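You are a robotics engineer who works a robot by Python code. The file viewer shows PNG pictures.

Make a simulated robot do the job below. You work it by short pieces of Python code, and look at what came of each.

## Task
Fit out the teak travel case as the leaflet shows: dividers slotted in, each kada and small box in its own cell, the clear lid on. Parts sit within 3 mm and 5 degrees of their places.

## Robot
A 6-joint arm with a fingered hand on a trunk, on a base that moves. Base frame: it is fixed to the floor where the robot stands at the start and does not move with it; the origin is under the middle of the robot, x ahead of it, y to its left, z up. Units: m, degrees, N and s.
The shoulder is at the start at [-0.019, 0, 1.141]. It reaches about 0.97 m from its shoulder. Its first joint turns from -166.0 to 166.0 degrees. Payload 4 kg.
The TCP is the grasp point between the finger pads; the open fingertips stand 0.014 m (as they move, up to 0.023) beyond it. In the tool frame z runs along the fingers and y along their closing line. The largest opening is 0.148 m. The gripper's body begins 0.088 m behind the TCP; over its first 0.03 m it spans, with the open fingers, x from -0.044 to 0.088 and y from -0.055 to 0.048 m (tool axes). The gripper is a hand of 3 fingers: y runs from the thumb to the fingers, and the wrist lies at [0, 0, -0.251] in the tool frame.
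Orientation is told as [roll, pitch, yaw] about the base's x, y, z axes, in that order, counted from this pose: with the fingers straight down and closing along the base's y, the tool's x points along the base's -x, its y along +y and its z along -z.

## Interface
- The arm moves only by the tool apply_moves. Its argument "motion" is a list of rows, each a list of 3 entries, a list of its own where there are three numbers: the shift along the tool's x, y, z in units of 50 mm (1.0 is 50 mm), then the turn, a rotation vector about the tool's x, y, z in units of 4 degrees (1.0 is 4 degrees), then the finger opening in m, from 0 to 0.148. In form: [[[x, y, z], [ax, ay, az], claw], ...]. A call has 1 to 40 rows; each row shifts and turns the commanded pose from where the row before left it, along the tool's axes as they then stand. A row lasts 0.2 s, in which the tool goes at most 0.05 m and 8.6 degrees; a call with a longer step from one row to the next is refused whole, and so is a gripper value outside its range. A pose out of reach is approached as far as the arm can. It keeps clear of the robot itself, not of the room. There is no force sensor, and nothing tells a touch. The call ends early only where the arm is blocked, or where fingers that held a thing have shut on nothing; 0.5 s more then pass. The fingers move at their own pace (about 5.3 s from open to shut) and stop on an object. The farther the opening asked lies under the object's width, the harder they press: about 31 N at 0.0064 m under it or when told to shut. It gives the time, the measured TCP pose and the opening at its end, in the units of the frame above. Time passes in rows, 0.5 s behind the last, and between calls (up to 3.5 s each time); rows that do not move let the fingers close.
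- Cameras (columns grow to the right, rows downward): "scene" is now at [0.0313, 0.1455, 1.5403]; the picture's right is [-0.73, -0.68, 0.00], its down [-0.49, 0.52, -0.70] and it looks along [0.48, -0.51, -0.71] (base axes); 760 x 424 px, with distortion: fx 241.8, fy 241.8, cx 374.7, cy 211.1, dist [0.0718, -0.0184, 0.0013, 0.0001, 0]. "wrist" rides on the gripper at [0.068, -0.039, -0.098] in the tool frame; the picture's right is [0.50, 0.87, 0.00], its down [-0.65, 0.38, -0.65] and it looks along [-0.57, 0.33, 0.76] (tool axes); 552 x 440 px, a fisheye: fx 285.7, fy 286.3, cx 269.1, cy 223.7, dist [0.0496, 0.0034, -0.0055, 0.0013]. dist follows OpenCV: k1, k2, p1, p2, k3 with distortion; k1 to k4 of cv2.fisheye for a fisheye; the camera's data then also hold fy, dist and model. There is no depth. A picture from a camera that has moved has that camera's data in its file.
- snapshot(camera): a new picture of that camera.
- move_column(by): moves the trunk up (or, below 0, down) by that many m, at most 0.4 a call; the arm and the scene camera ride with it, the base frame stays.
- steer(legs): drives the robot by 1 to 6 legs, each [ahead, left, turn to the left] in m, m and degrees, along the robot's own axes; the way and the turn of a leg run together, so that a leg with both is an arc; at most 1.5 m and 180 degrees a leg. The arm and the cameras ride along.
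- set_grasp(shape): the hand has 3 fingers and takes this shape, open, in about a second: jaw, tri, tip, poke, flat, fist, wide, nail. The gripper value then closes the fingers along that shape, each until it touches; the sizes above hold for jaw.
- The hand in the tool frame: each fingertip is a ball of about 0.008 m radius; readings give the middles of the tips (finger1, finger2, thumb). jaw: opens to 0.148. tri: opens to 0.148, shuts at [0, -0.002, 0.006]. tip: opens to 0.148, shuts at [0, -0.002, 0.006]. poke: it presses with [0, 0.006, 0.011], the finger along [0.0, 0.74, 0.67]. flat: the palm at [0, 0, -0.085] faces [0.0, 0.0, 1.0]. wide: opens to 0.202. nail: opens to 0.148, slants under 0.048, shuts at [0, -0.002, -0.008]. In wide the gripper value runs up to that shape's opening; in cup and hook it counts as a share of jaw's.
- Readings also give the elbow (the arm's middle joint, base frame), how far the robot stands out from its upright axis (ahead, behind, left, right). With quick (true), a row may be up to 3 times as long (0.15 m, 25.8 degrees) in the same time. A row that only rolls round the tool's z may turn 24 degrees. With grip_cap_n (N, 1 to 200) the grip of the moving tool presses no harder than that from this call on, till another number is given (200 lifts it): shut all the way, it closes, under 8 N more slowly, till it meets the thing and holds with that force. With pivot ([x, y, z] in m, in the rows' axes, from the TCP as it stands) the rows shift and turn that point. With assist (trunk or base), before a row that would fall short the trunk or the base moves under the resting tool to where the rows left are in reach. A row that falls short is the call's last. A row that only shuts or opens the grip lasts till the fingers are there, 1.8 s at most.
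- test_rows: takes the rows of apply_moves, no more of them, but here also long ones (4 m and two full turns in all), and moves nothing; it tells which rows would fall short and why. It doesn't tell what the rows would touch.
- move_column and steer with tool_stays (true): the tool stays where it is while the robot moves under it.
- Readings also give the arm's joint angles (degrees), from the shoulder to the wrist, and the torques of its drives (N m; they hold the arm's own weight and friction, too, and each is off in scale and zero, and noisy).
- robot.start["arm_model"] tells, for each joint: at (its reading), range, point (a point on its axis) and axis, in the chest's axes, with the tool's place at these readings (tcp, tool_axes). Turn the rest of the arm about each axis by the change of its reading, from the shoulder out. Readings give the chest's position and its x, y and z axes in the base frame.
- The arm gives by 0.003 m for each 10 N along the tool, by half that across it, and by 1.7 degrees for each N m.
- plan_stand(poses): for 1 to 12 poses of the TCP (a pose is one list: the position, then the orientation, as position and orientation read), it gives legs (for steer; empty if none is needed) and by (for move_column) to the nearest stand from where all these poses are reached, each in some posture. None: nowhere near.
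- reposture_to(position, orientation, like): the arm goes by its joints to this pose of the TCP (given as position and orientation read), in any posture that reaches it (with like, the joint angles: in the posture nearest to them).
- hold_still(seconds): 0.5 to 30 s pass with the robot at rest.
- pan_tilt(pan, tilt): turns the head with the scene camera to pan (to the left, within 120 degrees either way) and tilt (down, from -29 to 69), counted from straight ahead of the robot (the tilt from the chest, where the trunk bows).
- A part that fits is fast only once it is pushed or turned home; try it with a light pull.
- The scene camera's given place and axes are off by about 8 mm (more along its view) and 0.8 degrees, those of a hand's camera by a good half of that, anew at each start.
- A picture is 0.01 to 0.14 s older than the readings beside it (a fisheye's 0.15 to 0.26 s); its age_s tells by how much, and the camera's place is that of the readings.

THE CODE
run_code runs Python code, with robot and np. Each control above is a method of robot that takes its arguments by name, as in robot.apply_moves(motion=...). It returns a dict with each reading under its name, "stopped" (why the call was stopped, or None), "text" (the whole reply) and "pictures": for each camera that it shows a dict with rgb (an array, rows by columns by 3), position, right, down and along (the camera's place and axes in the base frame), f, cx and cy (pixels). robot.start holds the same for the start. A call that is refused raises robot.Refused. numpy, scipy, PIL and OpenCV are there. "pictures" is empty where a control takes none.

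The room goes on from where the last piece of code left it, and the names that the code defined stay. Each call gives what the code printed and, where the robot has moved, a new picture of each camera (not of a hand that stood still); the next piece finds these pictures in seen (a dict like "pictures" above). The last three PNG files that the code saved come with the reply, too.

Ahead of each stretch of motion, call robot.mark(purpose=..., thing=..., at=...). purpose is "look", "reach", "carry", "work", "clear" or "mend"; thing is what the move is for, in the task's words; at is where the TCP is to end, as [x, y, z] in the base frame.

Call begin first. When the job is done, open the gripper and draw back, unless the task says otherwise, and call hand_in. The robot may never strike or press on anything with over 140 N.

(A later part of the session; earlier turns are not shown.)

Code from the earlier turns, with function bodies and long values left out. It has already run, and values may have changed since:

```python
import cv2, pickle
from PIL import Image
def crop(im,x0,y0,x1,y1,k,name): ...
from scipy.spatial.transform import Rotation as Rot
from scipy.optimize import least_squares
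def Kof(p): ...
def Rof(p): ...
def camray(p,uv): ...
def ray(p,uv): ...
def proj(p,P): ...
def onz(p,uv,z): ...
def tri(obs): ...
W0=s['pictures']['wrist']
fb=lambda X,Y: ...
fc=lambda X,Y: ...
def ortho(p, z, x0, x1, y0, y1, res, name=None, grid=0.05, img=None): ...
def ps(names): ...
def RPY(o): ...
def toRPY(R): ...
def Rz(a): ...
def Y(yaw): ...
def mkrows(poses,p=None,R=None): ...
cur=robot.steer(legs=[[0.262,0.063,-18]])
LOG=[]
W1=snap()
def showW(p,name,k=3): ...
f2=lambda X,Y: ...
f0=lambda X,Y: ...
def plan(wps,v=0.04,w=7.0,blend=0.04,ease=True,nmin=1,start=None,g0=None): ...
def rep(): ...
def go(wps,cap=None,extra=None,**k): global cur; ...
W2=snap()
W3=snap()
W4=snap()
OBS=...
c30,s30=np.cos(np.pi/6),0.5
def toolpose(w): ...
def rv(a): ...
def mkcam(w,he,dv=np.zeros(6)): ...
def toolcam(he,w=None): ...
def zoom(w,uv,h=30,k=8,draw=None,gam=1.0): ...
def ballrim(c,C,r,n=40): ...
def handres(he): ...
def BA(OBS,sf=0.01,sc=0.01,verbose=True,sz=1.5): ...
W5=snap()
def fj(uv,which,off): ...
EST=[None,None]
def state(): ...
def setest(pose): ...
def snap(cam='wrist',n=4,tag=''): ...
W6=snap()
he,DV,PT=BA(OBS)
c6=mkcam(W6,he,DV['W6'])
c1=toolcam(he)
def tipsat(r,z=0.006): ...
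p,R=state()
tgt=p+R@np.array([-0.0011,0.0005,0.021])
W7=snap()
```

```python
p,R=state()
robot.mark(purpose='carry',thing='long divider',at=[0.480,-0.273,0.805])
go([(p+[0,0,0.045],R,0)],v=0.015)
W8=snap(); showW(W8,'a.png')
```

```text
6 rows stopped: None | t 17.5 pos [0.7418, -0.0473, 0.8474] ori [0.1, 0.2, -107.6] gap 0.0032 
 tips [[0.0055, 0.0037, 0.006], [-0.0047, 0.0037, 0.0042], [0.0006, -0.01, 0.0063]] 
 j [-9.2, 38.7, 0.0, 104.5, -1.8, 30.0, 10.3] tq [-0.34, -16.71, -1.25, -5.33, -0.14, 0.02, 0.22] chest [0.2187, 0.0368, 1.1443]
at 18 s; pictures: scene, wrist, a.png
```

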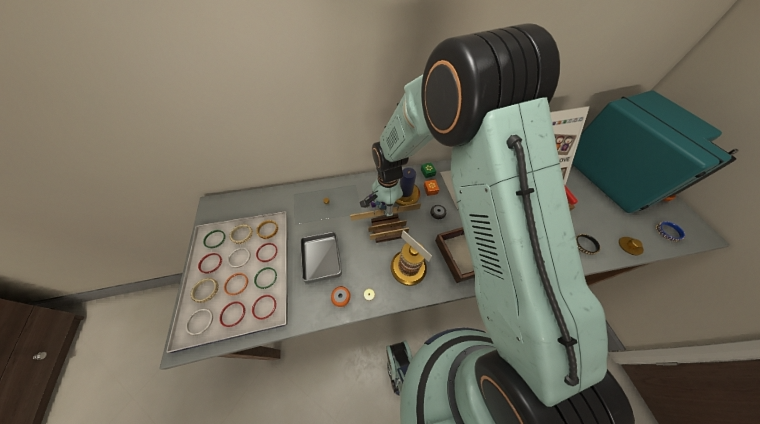

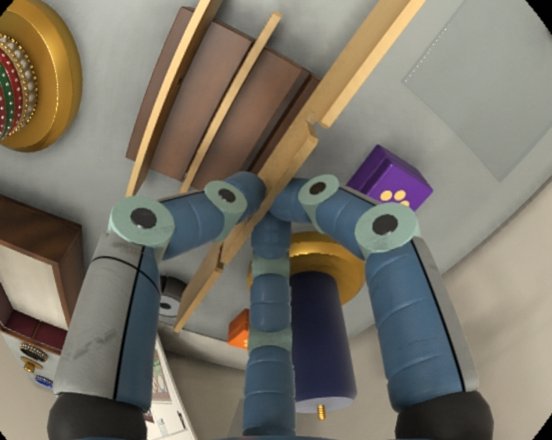

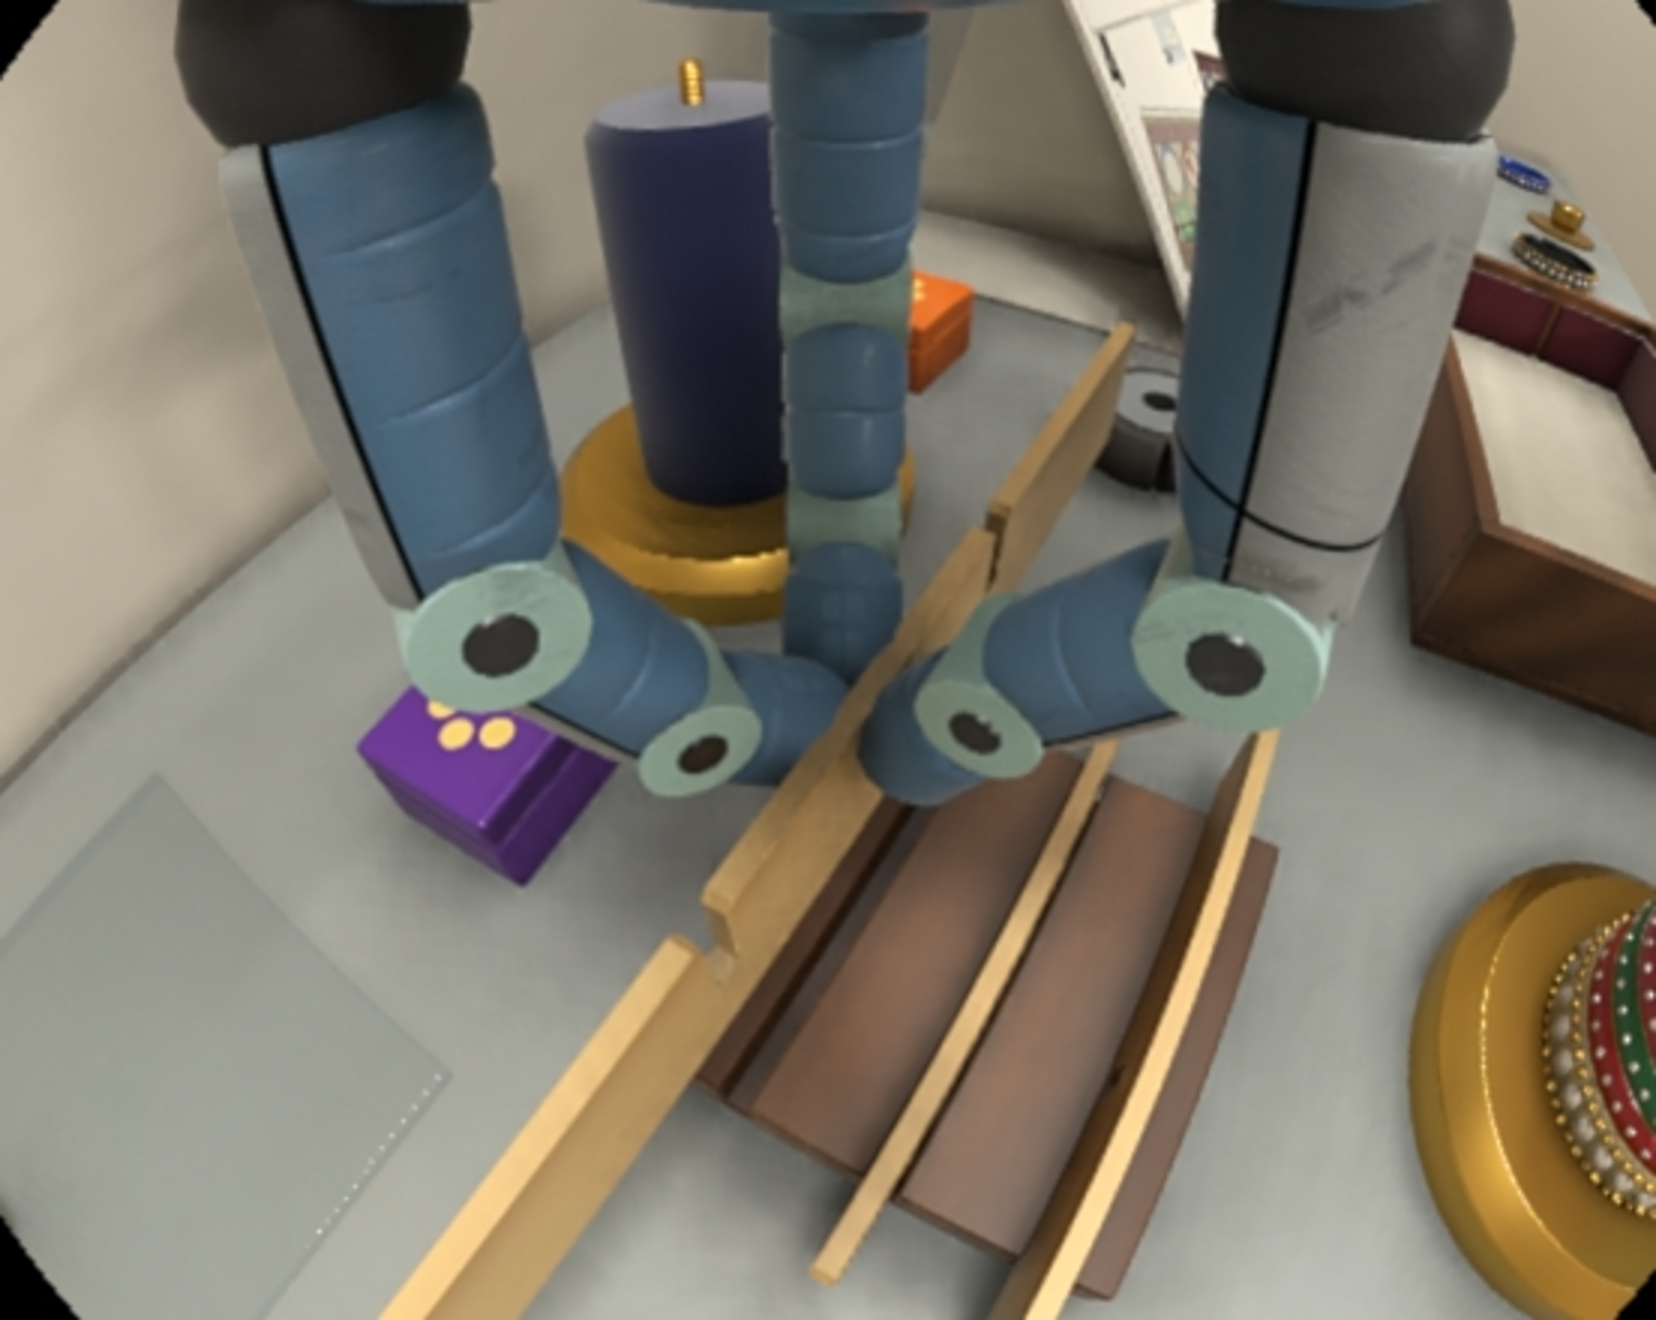

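```python
c2=mkcam(W2,he,DV['W2']); c3=mkcam(W3,he,DV['W3'])
G=onz(c2,[fc(986,787),fc(341,583)],0.807); print(G,onz(c3,fc(533,1207),0.807))
mid=G.mean(0); tg=mid+Y(-101.3)@np.array([0,0.0035,0]); tg[2]=0.868; print(tg)
robot.mark(purpose='carry',thing='long divider',at=[float(tg[0]),float(tg[1]),0.805])
go([([0.665,-0.18,0.875],Y(-105),0),([0.57,-0.255,0.878],Y(-102.5),0),(tg,Y(-101.3),0)],v=0.035,blend=0.06)
W9=snap(); showW(W9,'a.png')
```

```text
[[ 0.4514 -0.3915  0.807 ]
 [ 0.4967 -0.1569  0.807 ]] [[ 0.4998 -0.1583  0.807 ]]
[ 0.4775 -0.2749  0.868 ]
13 rows stopped: None | t 20.6 pos [0.4785, -0.2747, 0.8696] ori [0.0, -0.1, -101.0] gap 0.0032 
 tips [[0.0055, 0.0037, 0.006], [-0.0047, 0.0037, 0.0042], [0.0006, -0.01, 0.0063]] 
 j [34.7, 27.4, 0.0, 128.8, 11.6, 18.7, -52.5] tq [1.56, -13.49, -0.58, -4.58, -0.16, 0.07, 0.29] chest [0.2188, 0.0368, 1.1443]
at 21 s; pictures: scene, wrist, a.png
```

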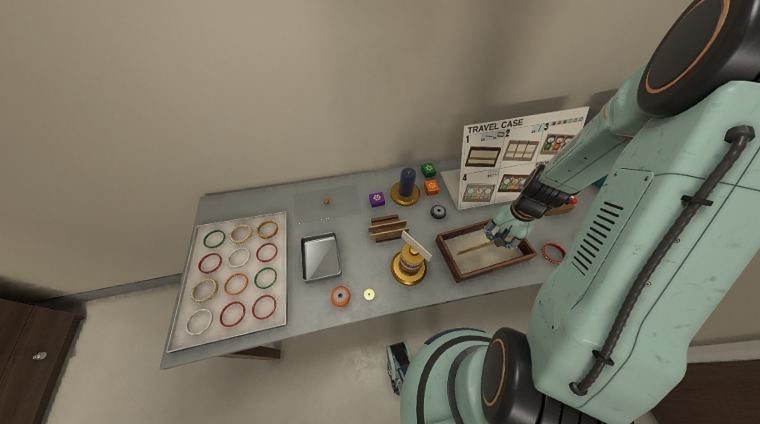

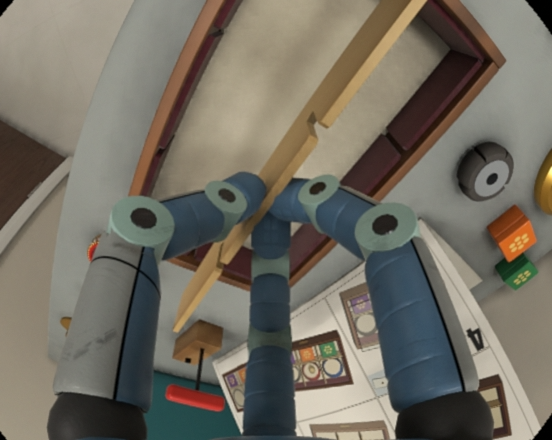

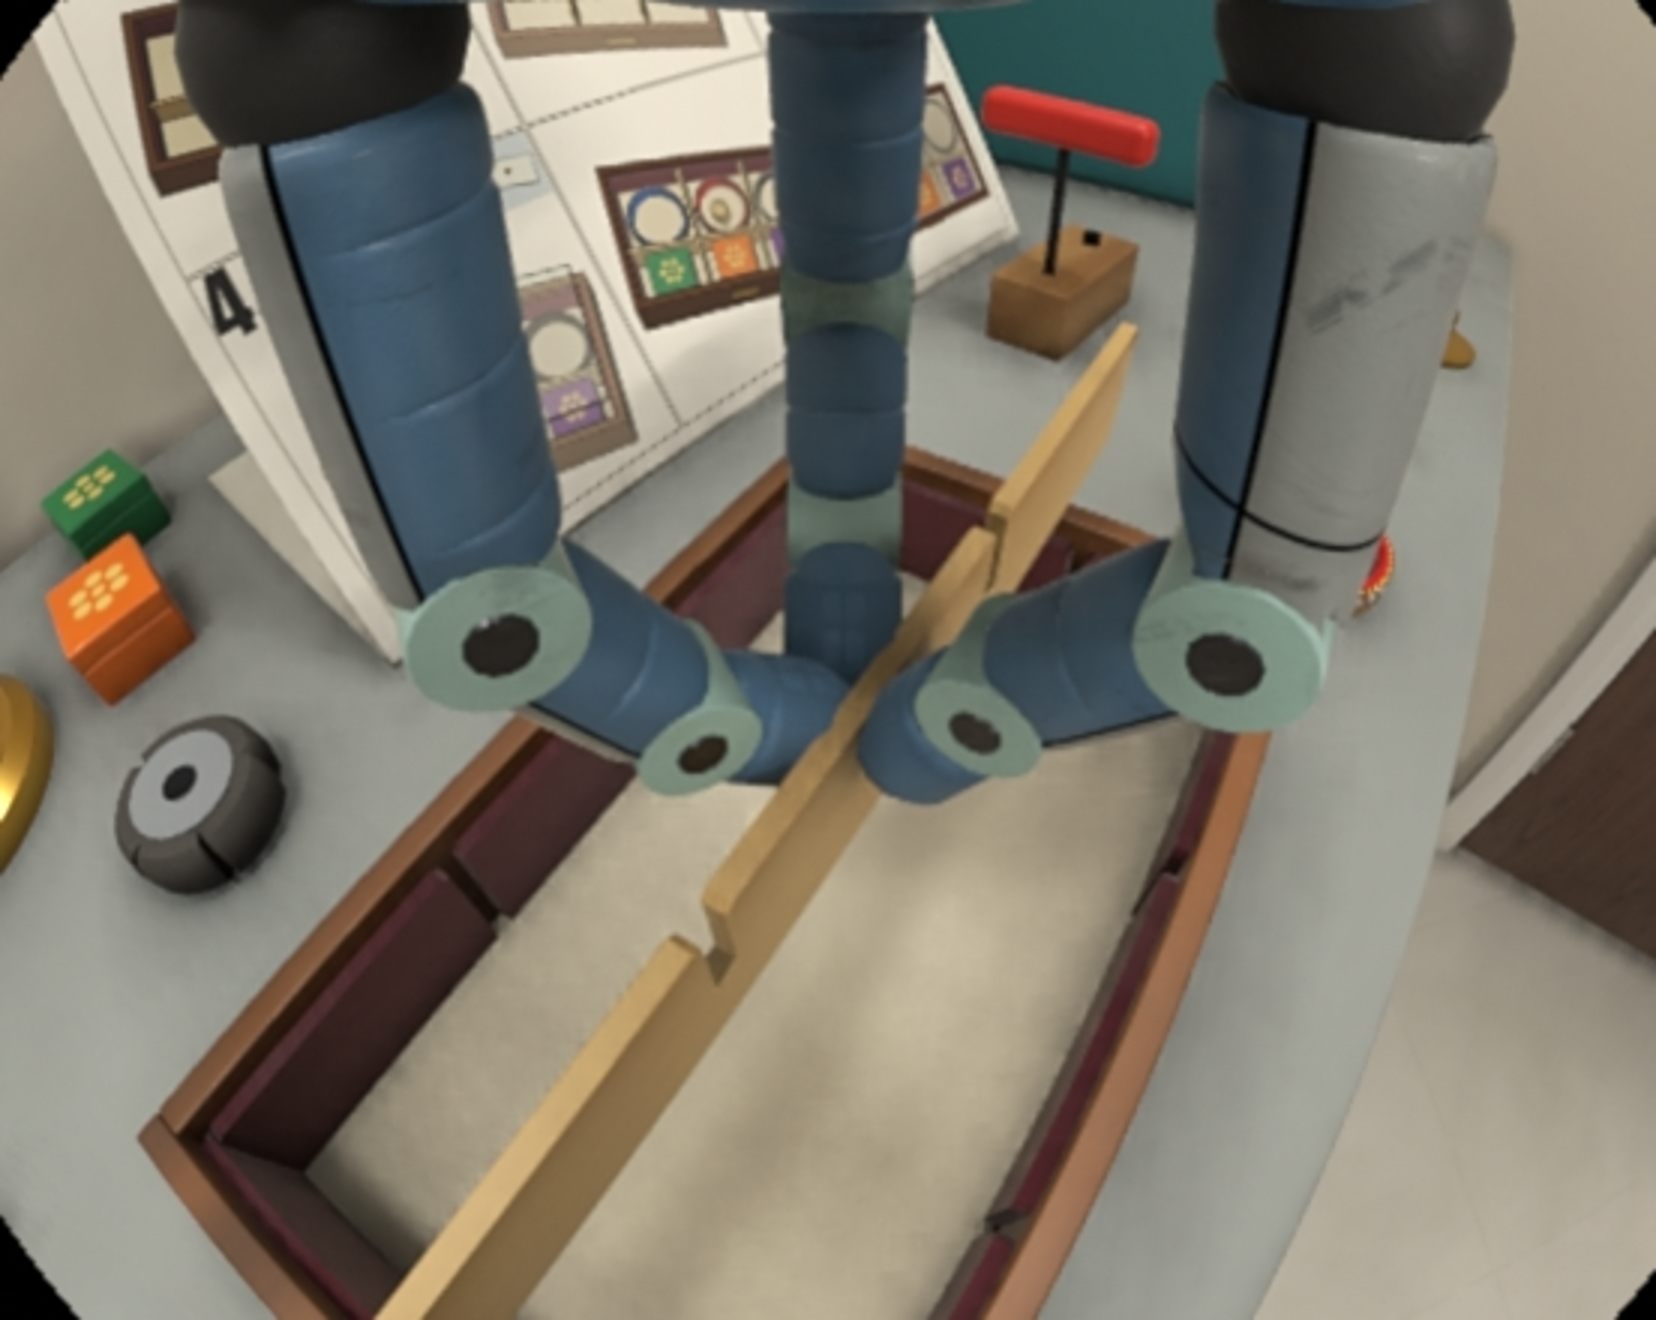

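```python
from scipy.ndimage import map_coordinates
OBS['W7']=dict(mL=(806,1280),rkL=(1197,1301),rkR=(1366,736),lidNR=(355,1012),lidFR=(68,680))
OBS['W8']=dict(wick=(690,60),wheel=(1161,401),mL=(823,1277),rkL=(1112,1298),rkR=(1280,848),lidNR=(451,1076),lidFR=(156,772))
OBS['W9']=dict(BL=(137,1137),fBL=(306,1170),wheel=(179,782),orange=(98,590),green=(88,486),leaf=(397,663),hole=(1091,238),leafR=(1019,231))
OBS['W1'].update(hole=(1169,590),leafR=(1263,590)); OBS['W0'].update(hole=(1320,565)); OBS['W2'].update(hole=(1646,787))
he,DV,PT=BA(OBS)
print('MCP',fj((320,60),1,0),fj((330,130),1,0))
C={v:mkcam(globals()[v],he,DV[v]) for v in OBS}
def T(**k): 
    X,e=tri([(C[v],fc(*uv)) for v,uv in k.items()]); return X
ang=np.degrees(np.arctan2(*(PT['BL']-PT['BR'])[[1,0]]))-90; print(ang)
cen=(PT['BL']+PT['FR'])/2; cen[2]=0
inC=lambda X:((np.array(X)-cen)@Rz(ang)*1000).round(1)
print(cen)
for n,X in dict(BL=PT['BL'],BR=PT['BR'],FR=PT['FR'],BLi=T(W9=(177,1136),W3=(635,858)),BLl=T(W9=(217,1140),W3=(645,893)),fBL=PT['fBL'],fBR=PT['fBR'],g1=T(W9=(443,875),W3=(957,970)),g2=T(W9=(459,857),W3=(980,975)),g1f=T(W9=(495,926),W3=(953,1003)),g2f=T(W9=(510,913),W3=(973,1008)),lg1=T(W3=(571,1213),W2=(383,634)),lg2=T(W3=(563,1232),W2=(372,648))).items(): print(n,inC(X))
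```

```text
he [-2.1   0.58  0.    0.08  0.57 -0.24  0.   -0.    0.  ] sd [0.7  0.45 1.5  0.08 0.07 0.1  0.01 0.01 0.01] cost 108.57731186826905 hand [ 1.   0.7  0.3  0.9 -0.2  0.6 -0.2  0.4 -0.  -0.9  2.1 -0.7 -0.4]
W0 [ 1.49 -1.54  0.36  0.43 -0.06  0.36] {}
W1 [-0.01  0.23 -0.18  0.08  0.04  0.07] {'BL': array([-0.9,  0.6]), 'BR': array([ 0.6, -1.1])}
W2 [-0.7   0.46  0.3  -0.03 -0.    0.04] {}
W3 [-1.35 -0.16  0.14 -0.11 -0.01 -0.  ] {'nRr': array([0.9, 0.4]), 'lidNR': array([-0.9,  1.2])}
W4 [ 0.22  0.79 -0.4   0.   -0.11  0.02] {'rkR': array([0.5, 1. ]), 'nRr': array([-0.9, -0.6])}
W5 [-0.16 -0.35  0.25  0.03  0.07  0.54] {'rkR': array([0.1, 1. ])}
W6 [-0.09  0.7   0.6   0.02  0.03 -0.09] {}
W7 [ 0.05 -0.13  0.28  0.07  0.01 -0.06] {}
W8 [ 0.54 -0.37 -2.27 -0.02  0.02 -0.05] {}
W9 [ 1.51 -1.37 -0.01 -0.02 -0.05 -0.07] {}
BL [ 0.5906 -0.1609  0.8114]
BR [ 0.5385 -0.4177  0.8126]
FR [ 0.3869 -0.3871  0.8126]
FRb [ 0.3873 -0.3881  0.7671]
LbR [ 0.7003 -0.1629  0.7718]
LtR [ 0.7019 -0.1627  0.8045]
fBL [ 0.5758 -0.1704  0.7721]
fBR [ 0.5288 -0.4027  0.774 ]
green [ 0.8593 -0.3227  0.7936]
hole [ 0.4774 -0.6408  0.8006]
leaf [ 0.6507 -0.3108  0.7674]
leafR [ 0.524  -0.7101  0.7707]
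lidFR [ 0.9466 -0.029   0.7672]
lidNR [0.8157 0.0126 0.7651]
mL [0.7296 0.0284 0.8043]
nLl [ 0.7521 -0.0041  0.8042]
nLr [ 0.7497 -0.01    0.8044]
nRl [ 0.7277 -0.0817  0.8041]
nRr [ 0.7253 -0.0875  0.8053]
orange [ 0.7791 -0.2794  0.7934]
purple [ 0.8331 -0.0637  0.7928]
rkL [0.6815 0.0241 0.7826]
rkR [ 0.6511 -0.0706  0.7827]
wheel [ 0.6759 -0.2374  0.7854]
wick [ 0.8115 -0.1796  0.9013]
MCP [ 39.9692 -91.2138] [ 40.5407 -86.2893]
-11.467305768327634
[ 0.4887 -0.274   0.    ]
BL [ 77.3 131.1 811.4]
BR [  77.3 -130.9  812.6]
FR [ -77.3 -131.1  812.6]
BLi [ 69.9 123.3 811.1]
BLl [ 62.  117.3 810.9]
fBL [ 64.8 118.9 772.1]
fBR [  64.8 -118.2  774. ]
g1 [ 60.4  44.1 813.5]
g2 [ 60.2  39.  813.9]
g1f [ 64.8  41.9 776.7]
g2f [ 65.4  36.6 774.3]
lg1 [-11.1 118.4 773.2]
lg2 [-16.9 120.  770.7]
at 21 s; pictures: none, as the robot has not moved
```

```python
for v in ('W7','W8'):
    for k in ('mL','rkL','rkR'): OBS[v].pop(k,None)
# ---- models (mm). case frame: x to the back, y to the left, z up, origin on rim plane
CP=dict(B=77.3,A=131.0,t=7.7,tl=4.7,dl=5.0,df=39.,H=45.5,ug=40.,gw=5.5,vg=-13.5)
def case_model(q):
    B,A,t,tl,dl,df,H,ug,gw,vg=[q[k] for k in ('B','A','t','tl','dl','df','H','ug','gw','vg')]
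    b,a=B-t,A-t; b2,a2=b-tl,a-tl; g=gw/2
    E=[];BX=[]
    def rect(b,a,z,n):
        for sg in(1,-1):
            E.append(((sg*b,-a,z),(sg*b,a,z),n)); E.append(((-b,sg*a,z),(b,sg*a,z),n))
    rect(B,A,0,'out'); rect(b,a,0,'in'); rect(B,A,-H,'bot')
    for sx in(1,-1):
        for sy in (1,-1): E.append(((sx*B,sy*A,0),(sx*B,sy*A,-H),'vert'))
    for sg in (1,-1):
        BX+= [((sg*b,-A,-H),(sg*B,A,0)),((-B,sg*a,-H),(B,sg*A,0))]
        for y0,y1 in((-a2,-ug-g),(-ug+g,ug-g),(ug+g,a2)):
            E.append(((sg*b2,y0,-df),(sg*b2,y1,-df),'floor')); E.append(((sg*b2,y0,-dl),(sg*b2,y1,-dl),'ltop')); BX.append(((sg*b2,y0,-df),(sg*b,y1,-dl)))
        for y in(-ug-g,-ug+g,ug-g,ug+g):
            E.append(((sg*b2,y,-df),(sg*b2,y,-dl),'gv')); E.append(((sg*b2,y,-dl),(sg*b,y,-dl),'gt'))
        for x0,x1 in((-b2,vg-g),(vg+g,b2)):
            E.append(((x0,sg*a2,-df),(x1,sg*a2,-df),'floor')); E.append(((x0,sg*a2,-dl),(x1,sg*a2,-dl),'ltop')); BX.append(((x0,sg*a2,-df),(x1,sg*a,-dl)))
        for x in(vg-g,vg+g):
            E.append(((x,sg*a2,-df),(x,sg*a2,-dl),'gv')); E.append(((x,sg*a2,-dl),(x,sg*a,-dl),'gt'))
    BX.append(((-B,-A,-H),(B,A,-df)))
    return E,BX
def pose6(x): return np.array(x[:3])/1000,Rot.from_euler('xyz',x[3:6],degrees=True).as_matrix()
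def hit_boxes(o,P,BX,pad=-0.05):
    h=np.zeros(len(P),bool); d=P-o; d=np.where(np.abs(d)<1e-9,1e-9,d)
    for a,b in BX:
        lo=np.minimum(a,b)-pad; hi=np.maximum(a,b)+pad
        t1=(lo-o)/d; t2=(hi-o)/d; tn=np.minimum(t1,t2).max(1); tf=np.maximum(t1,t2).min(1)
        h|=(tn<tf)&(tn<0.9999)&(tf>0)
    return h
def finger_pts(gap):
    g=gap*1000; G=[0,19,39,74,101,148]
    J=[(40,-95),(np.interp(g,G,[42,50,55,64,68,67]),np.interp(g,G,[-44,-45,-47,-51,-54,-53])),(np.interp(g,G,[22,32,39,54,65,79]),-18),(g/2+8.5,5)]
    return [np.array([[r*e[0],r*e[1],z] for r,z in J])/1000 for e in ((c30,.5),(-c30,.5),(0,-1))]
def fmask(w,gap):
    m=np.zeros((440,552),np.uint8); c=toolcam(he)
    for F in finger_pts(gap):
        for i,(r0,r1) in enumerate(((.015,.014),(.014,.0125),(.0125,.0105))):
            for t in np.linspace(0,1,12):
                cv2.fillConvexPoly(m,cv2.convexHull(ballrim(c,F[i]*(1-t)+F[i+1]*t,r0*(1-t)+r1*t).astype(np.int32)),1)
    yy,xx=np.mgrid[:440,:552]; m[np.hypot(xx-269,yy-224)>318]=1; m[:4]=m[-6:]=1; m[:,:4]=m[:,-4:]=1
    return m>0
for w,g in zip((W0,W1,W2,W3,W4,W5,W6,W7,W8,W9),(.148,.148,.126,.101,.074,.039,.019,.003,.003,.003)): w['mask']=fmask(w,g)
def addmask(w,poly):
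    m=w['mask'].astype(np.uint8); cv2.fillPoly(m,[np.array([fc(*p) for p in poly]).round().astype(np.int32)],1); w['mask2']=m>0
addmask(W9,[(360,1320),(660,930),(695,890),(965,520),(1115,310),(1150,320),(1120,440),(1010,610),(890,810),(535,1320)])
def measure(w,cam,model,pose,rng=2.5,step=4,occ=(),kinds=None,thr=5,mask=None):
    E,BX=model; p,R=pose; o=(cam['position']-p)@R*1000; out=[]
    img=w.setdefault('fimg',cv2.GaussianBlur(w['rgb'].astype(np.float32),(0,0),0.5))
    mask=w.get('mask2',w['mask']) if mask is None else mask
    for i,(a,b,n) in enumerate(E):
        if kinds and n not in kinds: continue
        a,b=np.array(a),np.array(b)
        tt=np.linspace(0,1,21); uv=proj(cam,(a+tt[:,None]*(b-a))/1000@R.T+p); cl=np.r_[0,np.cumsum(np.linalg.norm(np.diff(uv,axis=0),axis=1))]; L=cl[-1]
        if L<4 or L>2000: continue
        ts=np.interp(np.linspace(3,L-3,int((L-6)/step)+1) if L>10 else [L/2],cl,tt)
        P=a+ts[:,None]*(b-a); Wp=P/1000@R.T+p; uv=proj(cam,Wp); tg=proj(cam,Wp+R@(b-a)/np.linalg.norm(b-a)*1e-4)-uv; tg/=np.linalg.norm(tg,axis=1)[:,None]; nn=np.c_[-tg[:,1],tg[:,0]]
        H_,W_=mask.shape
        ok=(uv[:,0]>3)&(uv[:,0]<W_-4)&(uv[:,1]>3)&(uv[:,1]<H_-4)
        ok&=~mask[np.clip(uv[:,1].round().astype(int),0,H_-1),np.clip(uv[:,0].round().astype(int),0,W_-1)]
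        ok&=~hit_boxes(o,P,BX)
        for (E2,B2),(p2,R2) in occ: ok&=~hit_boxes((cam['position']-p2)@R2*1000,(Wp-p2)@R2*1000,B2,1.2)
        ss=np.arange(-rng-1,rng+1.01,0.125)
        for j in np.where(ok)[0]:
            Q=uv[j]+ss[:,None,None]*nn[j]+np.array([-1.5,-.5,.5,1.5])[None,:,None]*tg[j]
            pr=cv2.remap(img,Q[...,0].astype(np.float32),Q[...,1].astype(np.float32),cv2.INTER_CUBIC).mean(1)
            gr=np.linalg.norm(pr[8:]-pr[:-8],axis=1); sc=ss[4:-4]
            pk=[k for k in range(4,len(gr)-4) if gr[k]>=gr[k-4:k+5].max() and gr[k]>thr]
            if not pk: continue
            k=max(pk,key=lambda k:gr[k]*np.exp(-.5*(sc[k]/(0.6*rng))**2))
            cf=np.polyfit(sc[k-4:k+5],gr[k-4:k+5],2); s0=np.clip(-cf[1]/2/cf[0],sc[k]-.3,sc[k]+.3)
            out.append((i,ts[j],*(uv[j]+s0*nn[j]),*nn[j],gr[k]))
    return np.array(out).reshape(-1,7)
def eres(M,cam,model,pose):
    E=model[0]; A=np.array([e[0] for e in E]); B=np.array([e[1] for e in E]); i=M[:,0].astype(int)
    P=(A[i]+M[:,1:2]*(B[i]-A[i]))/1000@pose[1].T+pose[0]
    return ((proj(cam,P)-M[:,2:4])*M[:,4:6]).sum(1)
def ewt(M):
    i=M[:,0].astype(int); n=np.bincount(i)[i]
    return np.minimum(1,M[:,6]/20)/np.sqrt(0.3**2+n*0.12**2)
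def overlay(w,cam,items,name=None,k=3,box=None,Ms=(),gam=0.75):
    x0,y0,x1,y1=box or (0,0,552,440)   # box in flipped 1x pixel coords
    im=w['rgb'][::-1,::-1][y0:y1,x0:x1]; o=cv2.resize(im,None,fx=k,fy=k,interpolation=cv2.INTER_CUBIC); o=((o/255.)**gam*255).astype(np.uint8)
    F=lambda uv:np.c_[(551-uv[:,0]-x0+.5)*k-.5,(439-uv[:,1]-y0+.5)*k-.5]
    for (E,BX),(p,R),col in items:
        oo=(cam['position']-p)@R*1000
        for a,b,n in E:
            a,b=np.array(a),np.array(b); P=a+np.linspace(0,1,max(3,int(np.linalg.norm(b-a)*k/4)))[:,None]*(b-a); Wp=P/1000@R.T+p; vis=np.ones(len(P),bool)
            for (E2,B2),(p2,R2),_ in items: vis&=~hit_boxes((cam['position']-p2)@R2*1000,(Wp-p2)@R2*1000,B2)
            for q in F(proj(cam,Wp[vis])):
                if 0<=q[0]<o.shape[1]-1 and 0<=q[1]<o.shape[0]-1: o[int(round(q[1])),int(round(q[0]))]=col
    for M in Ms:
        for q in F(M[:,2:4]): cv2.circle(o,(int(round(q[0])),int(round(q[1]))),1,(255,0,0),-1)
    if name: Image.fromarray(o).save(name)
    return o
CX=np.array([488.7,-274.0,812.2,0,0,-11.45])
overlay(W9,C['W9'],[(case_model(CP),pose6(CX),(0,255,0))],'a.png')
overlay(W3,C['W3'],[(case_model(CP),pose6(CX),(0,255,0))],'b.png',4,(130,260,552,440))
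overlay(W2,C['W2'],[(case_model(CP),pose6(CX),(0,255,0))],'c.png',5,(80,130,380,360));
```

```text
at 21 s; pictures: a.png, b.png, c.png
```

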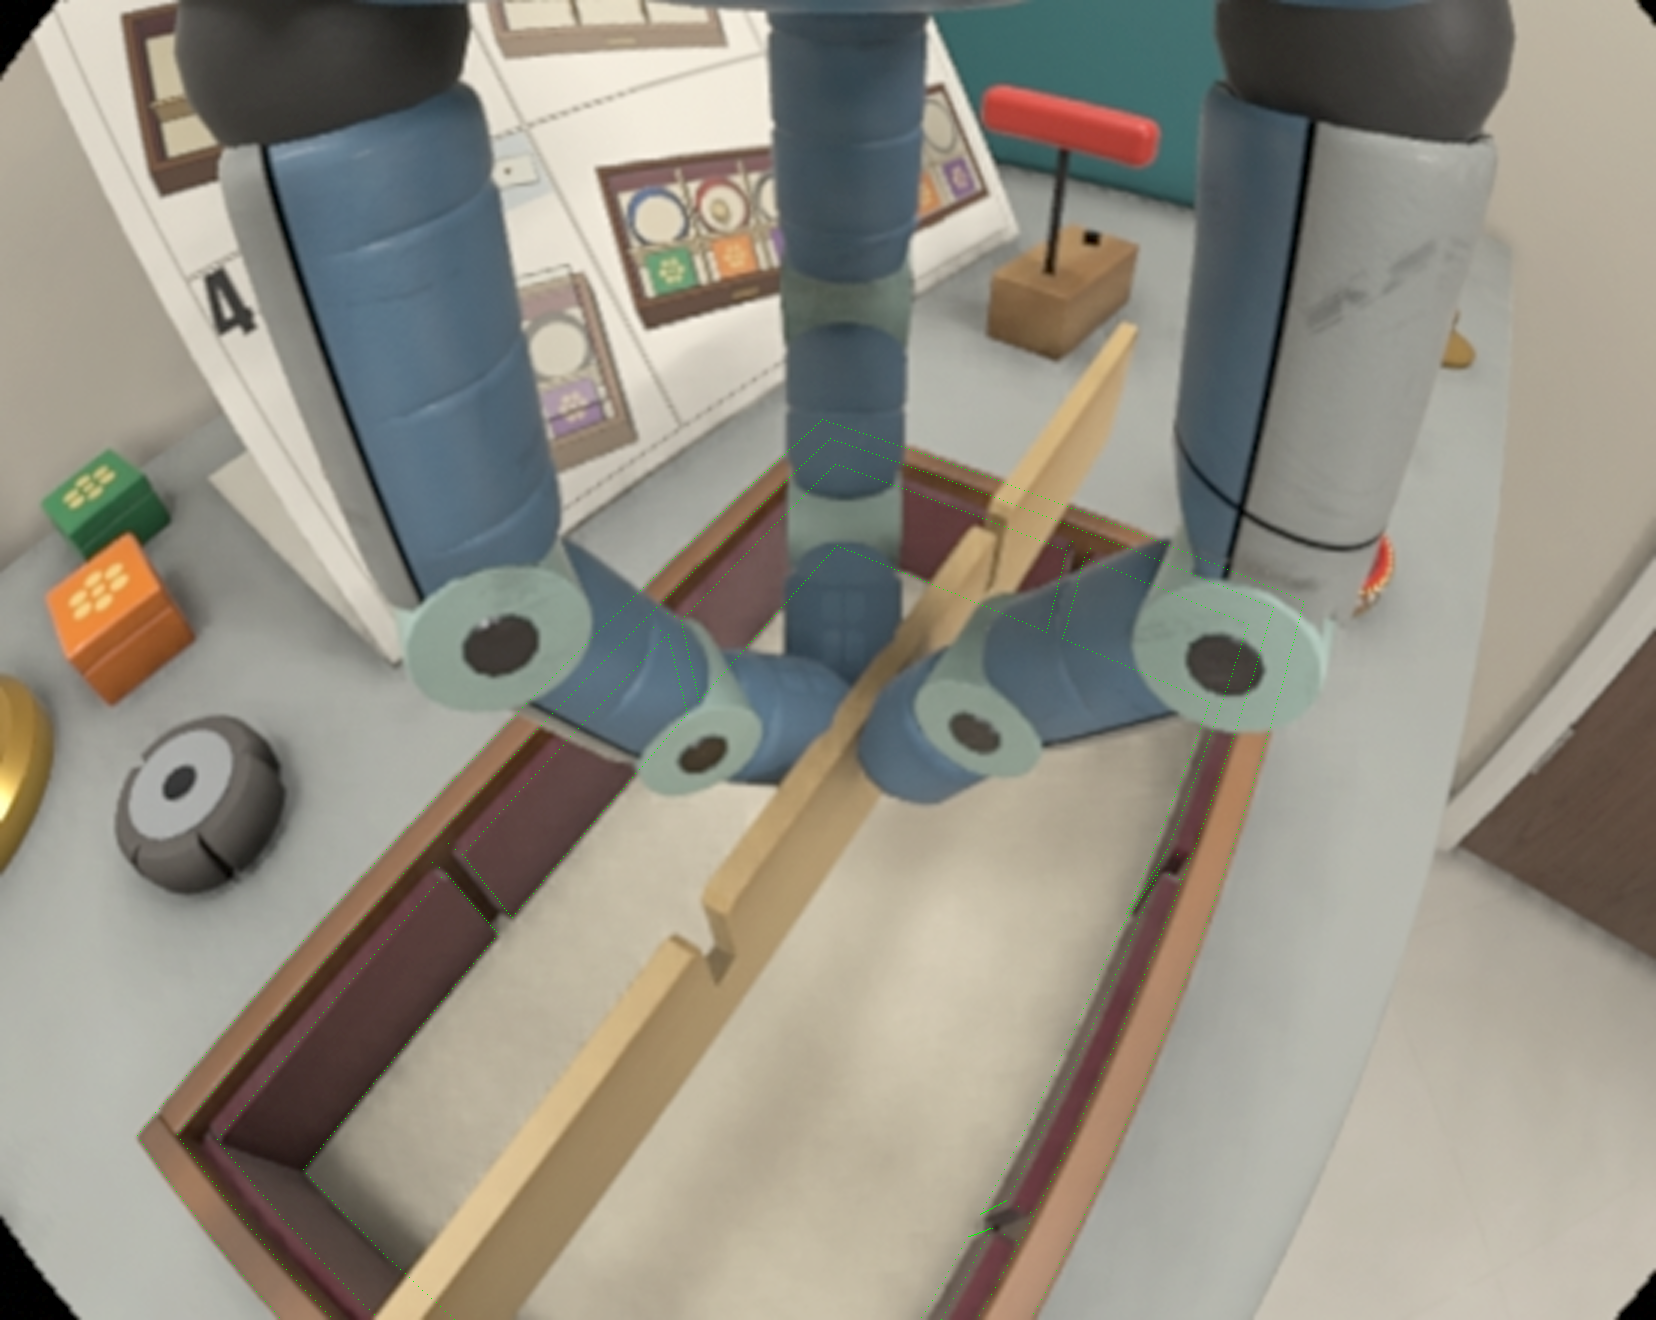

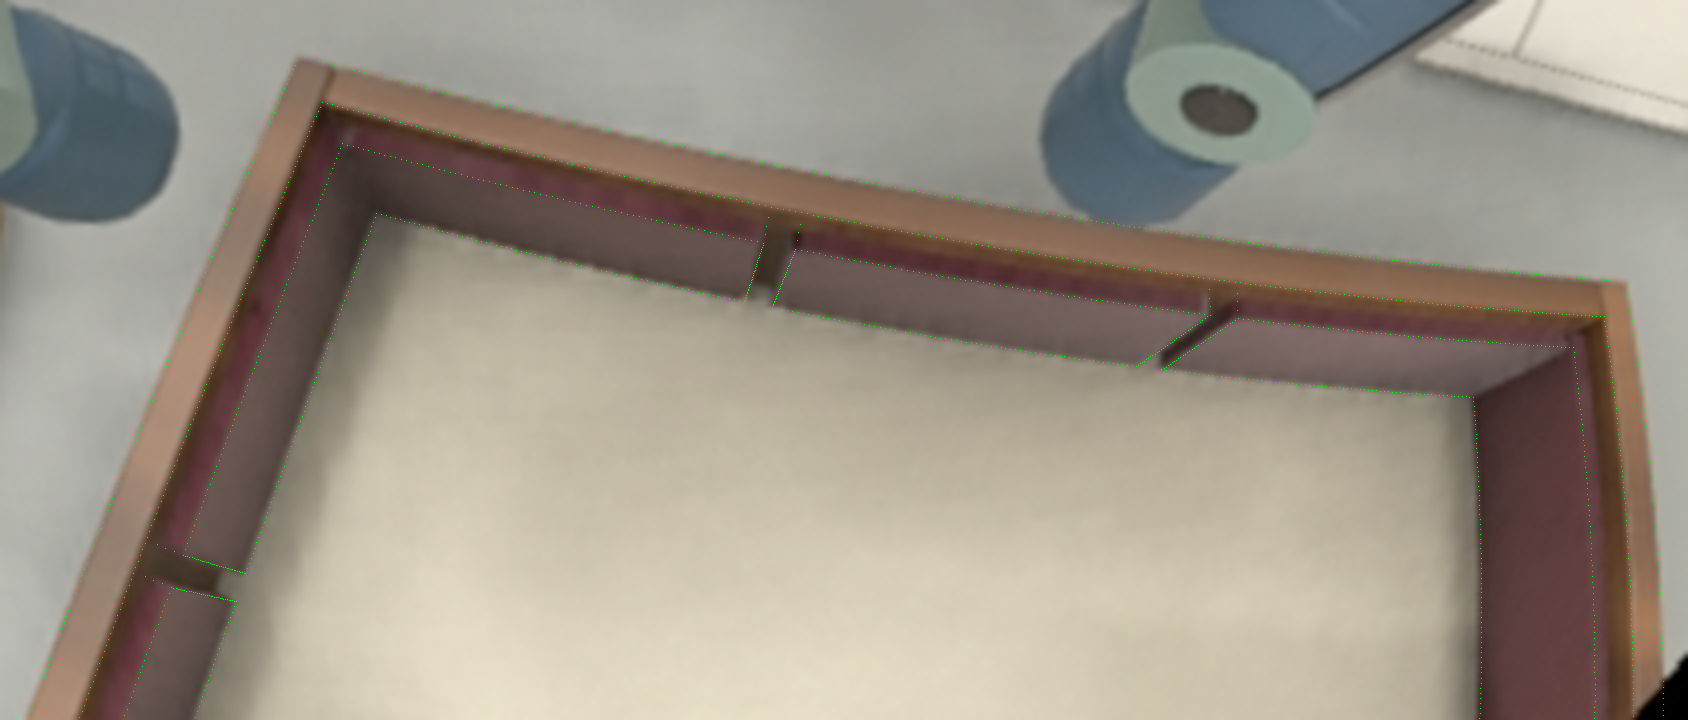

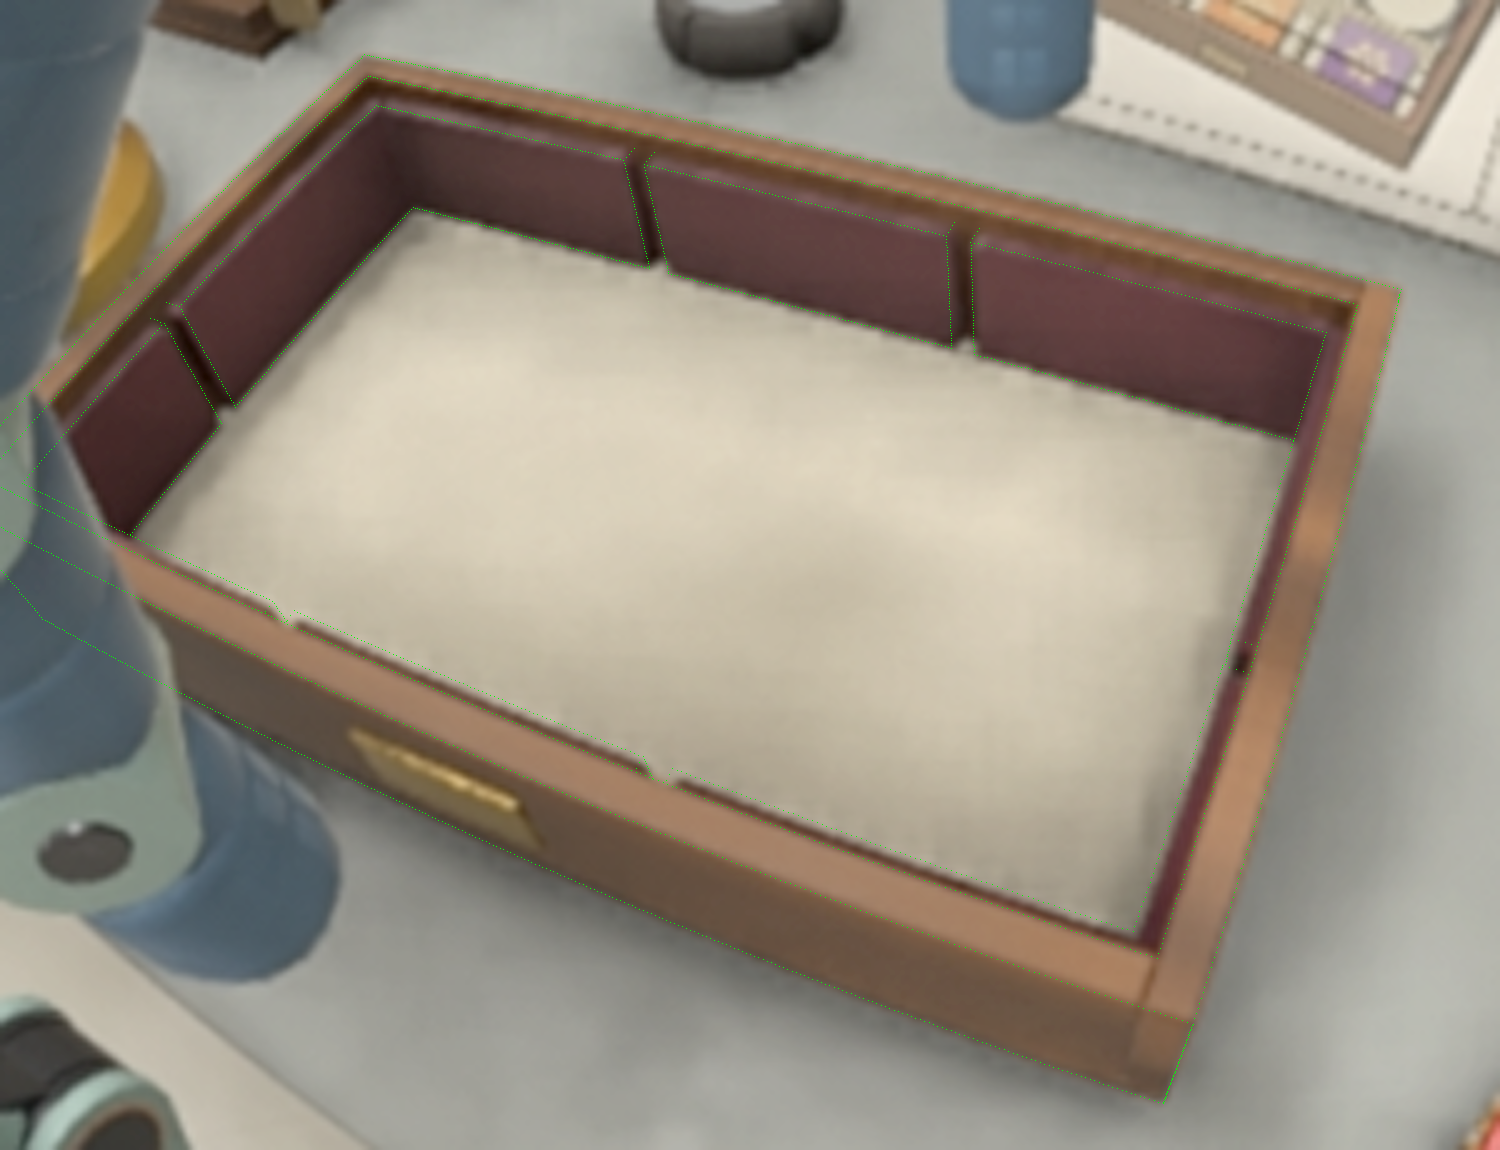

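```python
DP=dict(Lh=122.,Sh=68.,th=4.,hd=33.,un=40.6,nw=6.,nd=17.,sv=-13.5)
def long_model(q):
    L,t,h,u,g,nd=q['Lh'],q['th']/2,q['hd'],q['un'],q['nw']/2,q['nd']; E=[];BX=[((-t,-L,-h),(t,L,-nd))]
    for y0,y1 in((-L,-u-g),(-u+g,u-g),(u+g,L)):
        BX.append(((-t,y0,-nd-1),(t,y1,0)))
        for sx in(1,-1): E.append(((sx*t,y0,0),(sx*t,y1,0),'top'))
        for y in (y0,y1):
            E.append(((-t,y,0),(t,y,0),'x'))
            for sx in(1,-1): E.append(((sx*t,y,0),(sx*t,y,-h if abs(y)==L else -nd),'end' if abs(y)==L else 'nv'))
    for sx in(1,-1): E.append(((sx*t,-L,-h),(sx*t,L,-h),'bot'))
    return E,BX
def short_model(q):
    L,t,h,u,g,nd=q['Sh'],q['th']/2,q['hd'],q['sv'],q['nw']/2,q['nd']; E=[];BX=[((-t,-L,-h+nd),(t,L,0)),((-t,-L,-h),(t,u-g,0)),((-t,u+g,-h),(t,L,0))]
    for sx in(1,-1):
        E.append(((sx*t,-L,0),(sx*t,L,0),'top')); E.append(((sx*t,-L,-h),(sx*t,u-g,-h),'bot')); E.append(((sx*t,u+g,-h),(sx*t,L,-h),'bot')); E.append(((-t,sx*L,0),(t,sx*L,0),'x'))
        for y in(-L,L): E.append(((sx*t,y,0),(sx*t,y,-h),'end'))
        for y in(u-g,u+g): E.append(((sx*t,y,-h+nd),(sx*t,y,-h),'nv'))
    return E,BX
def comp(A,B): return A[0]+A[1]@B[0],A[1]@B[1]
def inv(A): return -A[1].T@A[0],A[1].T
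def to6(A): return np.r_[A[0]*1000,Rot.from_matrix(A[1]).as_euler('xyz',degrees=True)]
HF=(np.zeros(3),Y(-90).T)  # "hand frame": x = tool y, y = tool x, z up
rackocc=(([],[((-73,-52,-40),(14,52,-21))]),pose6([738.7,-45.8,804.5,0,0,-17.5]))
PAR=dict(he=he[:6].copy(),intr=np.zeros(3),CX=CX.copy(),CP=np.array(list(CP.values())),DP=np.array(list(DP.values())),
 LX=np.array([738.7,-45.8,804.5,0,0,-17.5]),MX=np.array([709.2,-36.6,804.5,0,0,-17.5]),FX=np.array([679.7,-27.4,804.5,0,0,162.5]),LH=np.array([-3.6,0,2.,0,0,0]))
VIEWS=list(OBS)
for v in VIEWS: PAR['d'+v]=DV[v].copy()
NP_=[k for k in PT if k not in('BL','BR','FR','FRb','fBL','fBR','LtR','LbR') and sum(k in o for o in OBS.values())>1]
PAR['pts']=np.array([PT[k]*1000 for k in NP_]).ravel()
def camof(P,v): return mkcam(globals()[v],np.r_[P['he'],P['intr']],P['d'+v])
def objs(P,v,c):
    cp=dict(zip(CP,P['CP'])); dp=dict(zip(DP,P['DP'])); o={}
    if v in('W1','W2','W3','W4','W5','W6','W7','W8','W9'): o['case']=(case_model(cp),pose6(P['CX']))
    if v in('W3','W4','W5','W6'):
        o['long']=(long_model(dp),pose6(P['LX'])); o['mid']=(short_model(dp),pose6(P['MX'])); o['front']=(short_model(dp),pose6(P['FX']))
    if v=='W9': o['held']=(long_model(dp),comp(comp(c['tool'],HF),pose6(P['LH'])))
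    return o
def measall(P,rng):
    MS={}
    for v in VIEWS:
        c=camof(P,v); w=globals()[v]; O=objs(P,v,c)
        for n,(m,po) in O.items():
            kinds=None
            if n=='case' and v in('W1','W5','W6','W7','W8'): kinds=('out','floor','bot','vert')
            if n in('mid','front'): kinds=('top','x','end')
            MS[v,n]=measure(w,c,m,po,rng,occ=[O[k] for k in O if k!=n]+[rackocc],kinds=kinds,mask=w['mask'])
    return MS
def solve(P,keys,fun,**kw):
    sz=np.cumsum([0]+[len(P[k]) for k in keys])
    def un(x):
        Q=dict(P)
        for i,k in enumerate(keys): Q[k]=x[sz[i]:sz[i+1]]
        return Q
    o=least_squares(lambda x:fun(un(x)),np.concatenate([P[k] for k in keys]),loss='soft_l1',f_scale=1.0,x_scale='jac',max_nfev=25,**kw)
    cov=np.linalg.pinv(o.jac.T@o.jac); return un(o.x),un(np.sqrt(np.diag(cov))),o.cost
CP0=PAR['CP'].copy(); DP0=PAR['DP'].copy()
def ident(r):  # undo the robust loss for priors
    return np.sign(r)*np.sqrt((r*r/2+1)**2-1)
def fun(P):
    hh=np.r_[P['he'],P['intr']]
    r=[P['he']/np.array([4,4,1,.45,.45,.45]),P['intr']/SI,handres(hh),(P['CP']-CP0)/2,(P['DP']-DP0)/2,P['CX'][3:5]/0.1,P['LX'][3:5]/[.15,2],P['MX'][3:5]/[.15,2],P['FX'][3:5]/[.15,2],[(P['LX'][2]-P['MX'][2])/.2,(P['LX'][2]-P['FX'][2])/.2]]
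    for v in VIEWS: r.append(P['d'+v]/np.array([.7,.7,.7,.12,.12,.2])/(4 if v=='W0' else 1))
    r=[ident(np.concatenate(r))]
    X=P['pts'].reshape(-1,3)/1000
    for v in VIEWS:
        c=camof(P,v); ks=[k for k in OBS[v] if k in NP_]
        if ks: r.append(((proj(c,X[[NP_.index(k) for k in ks]])-np.array([fc(*OBS[v][k]) for k in ks]))/0.5).ravel())
        for n,(m,po) in objs(P,v,c).items():
            M=MS[v,n]
            if len(M): r.append(eres(M,c,m,po)*ewt(M))
    return np.concatenate(r)
import time; t0=time.time()
SI=np.array([.5,1.5,1.5])
for rng in (3,2):
    MS=measall(PAR,rng); PAR,SD,cost=solve(PAR,list(PAR),fun); print(cost,time.time()-t0)
for k in PAR:
    if k!='pts': print(k,PAR[k].round(2),'+-',SD[k].round(2))
print(list(CP),list(DP))
c9=camof(PAR,'W9'); O=objs(PAR,'W9',c9)
print('divider in case',to6(comp(inv(O['case'][1]),O['held'][1])))
overlay(W9,c9,[(*O['case'],(0,255,0)),(*O['held'],(0,0,255))],'a.png',Ms=[MS['W9','case'],MS['W9','held']])
c4=camof(PAR,'W4'); O=objs(PAR,'W4',c4)
overlay(W4,c4,[(*O[k],(0,0,255)) for k in O],'b.png',5,(50,260,380,410),Ms=[MS['W4',k] for k in O]);
```

```text
578.9720535441218 25.688719511032104
345.8954594649158 42.79882860183716
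he [-2.32  0.6   0.    0.15  0.51 -0.22] +- [0.81 0.52 1.   0.13 0.12 0.09]
intr [-0.24 -0.52 -0.33] +- [0.13 0.56 0.55]
CX [ 488.52 -273.85  812.91    0.03   -0.02  -11.53] +- [0.77 0.48 1.12 0.06 0.07 0.09]
CP [ 77.26 131.15   7.61   4.28   6.51  40.37  47.81  40.47   4.56 -13.59] +- [0.16 0.28 0.05 0.05 0.1  0.14 0.17 0.11 0.11 0.14]
DP [123.18  67.98   4.1   33.58  40.56   5.21  16.92 -13.5 ] +- [0.4  0.23 0.03 0.39 0.15 0.1  2.   1.99]
LX [738.65 -45.81 805.11   0.     0.07 -17.55] +- [0.47 0.75 1.15 0.09 0.23 0.1 ]
MX [709.07 -37.14 805.31   0.06   0.99 -17.53] +- [0.51 0.75 1.16 0.14 0.54 0.11]
FX [679.84 -27.8  805.3   -0.05  -0.3  162.47] +- [0.56 0.77 1.14 0.13 0.49 0.11]
LH [-3.24  0.39  3.43 -1.03 -2.07 -0.47] +- [0.44 0.7  1.13 0.22 0.21 0.12]
dW0 [ 0.2   0.64  0.14  0.06 -0.05  0.36] +- [2.63 2.58 2.45 0.46 0.33 0.48]
dW1 [-0.2   0.48  0.08  0.08  0.09  0.07] +- [0.65 0.71 0.6  0.09 0.09 0.1 ]
dW2 [-0.84  0.81  0.34 -0.03 -0.02 -0.11] +- [0.54 0.54 0.42 0.08 0.08 0.09]
dW3 [-1.3  -0.28  0.33 -0.14 -0.   -0.05] +- [0.49 0.48 0.34 0.09 0.08 0.08]
dW4 [ 0.25  0.49  0.06 -0.04 -0.09 -0.06] +- [0.51 0.43 0.37 0.08 0.09 0.08]
dW5 [-0.28 -0.46  0.54  0.08 -0.04  0.63] +- [0.37 0.39 0.38 0.08 0.07 0.09]
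dW6 [-0.11  0.8   0.7  -0.06  0.05 -0.05] +- [0.37 0.39 0.38 0.07 0.08 0.09]
dW7 [ 0.01 -0.01  0.56  0.05  0.06  0.01] +- [0.44 0.41 0.41 0.09 0.09 0.1 ]
dW8 [ 0.46 -0.29 -2.   -0.03 -0.03  0.02] +- [0.42 0.42 0.43 0.08 0.08 0.09]
dW9 [ 1.99 -1.58 -0.62  0.02 -0.05 -0.17] +- [0.6  0.77 0.37 0.08 0.09 0.09]
['B', 'A', 't', 'tl', 'dl', 'df', 'H', 'ug', 'gw', 'vg'] ['Lh', 'Sh', 'th', 'hd', 'un', 'nw', 'nd', 'sv']
divider in case [-11.642   -3.8073  59.0822  -1.1532  -2.1255  -0.0773]
at 21 s; pictures: a.png, b.png
```

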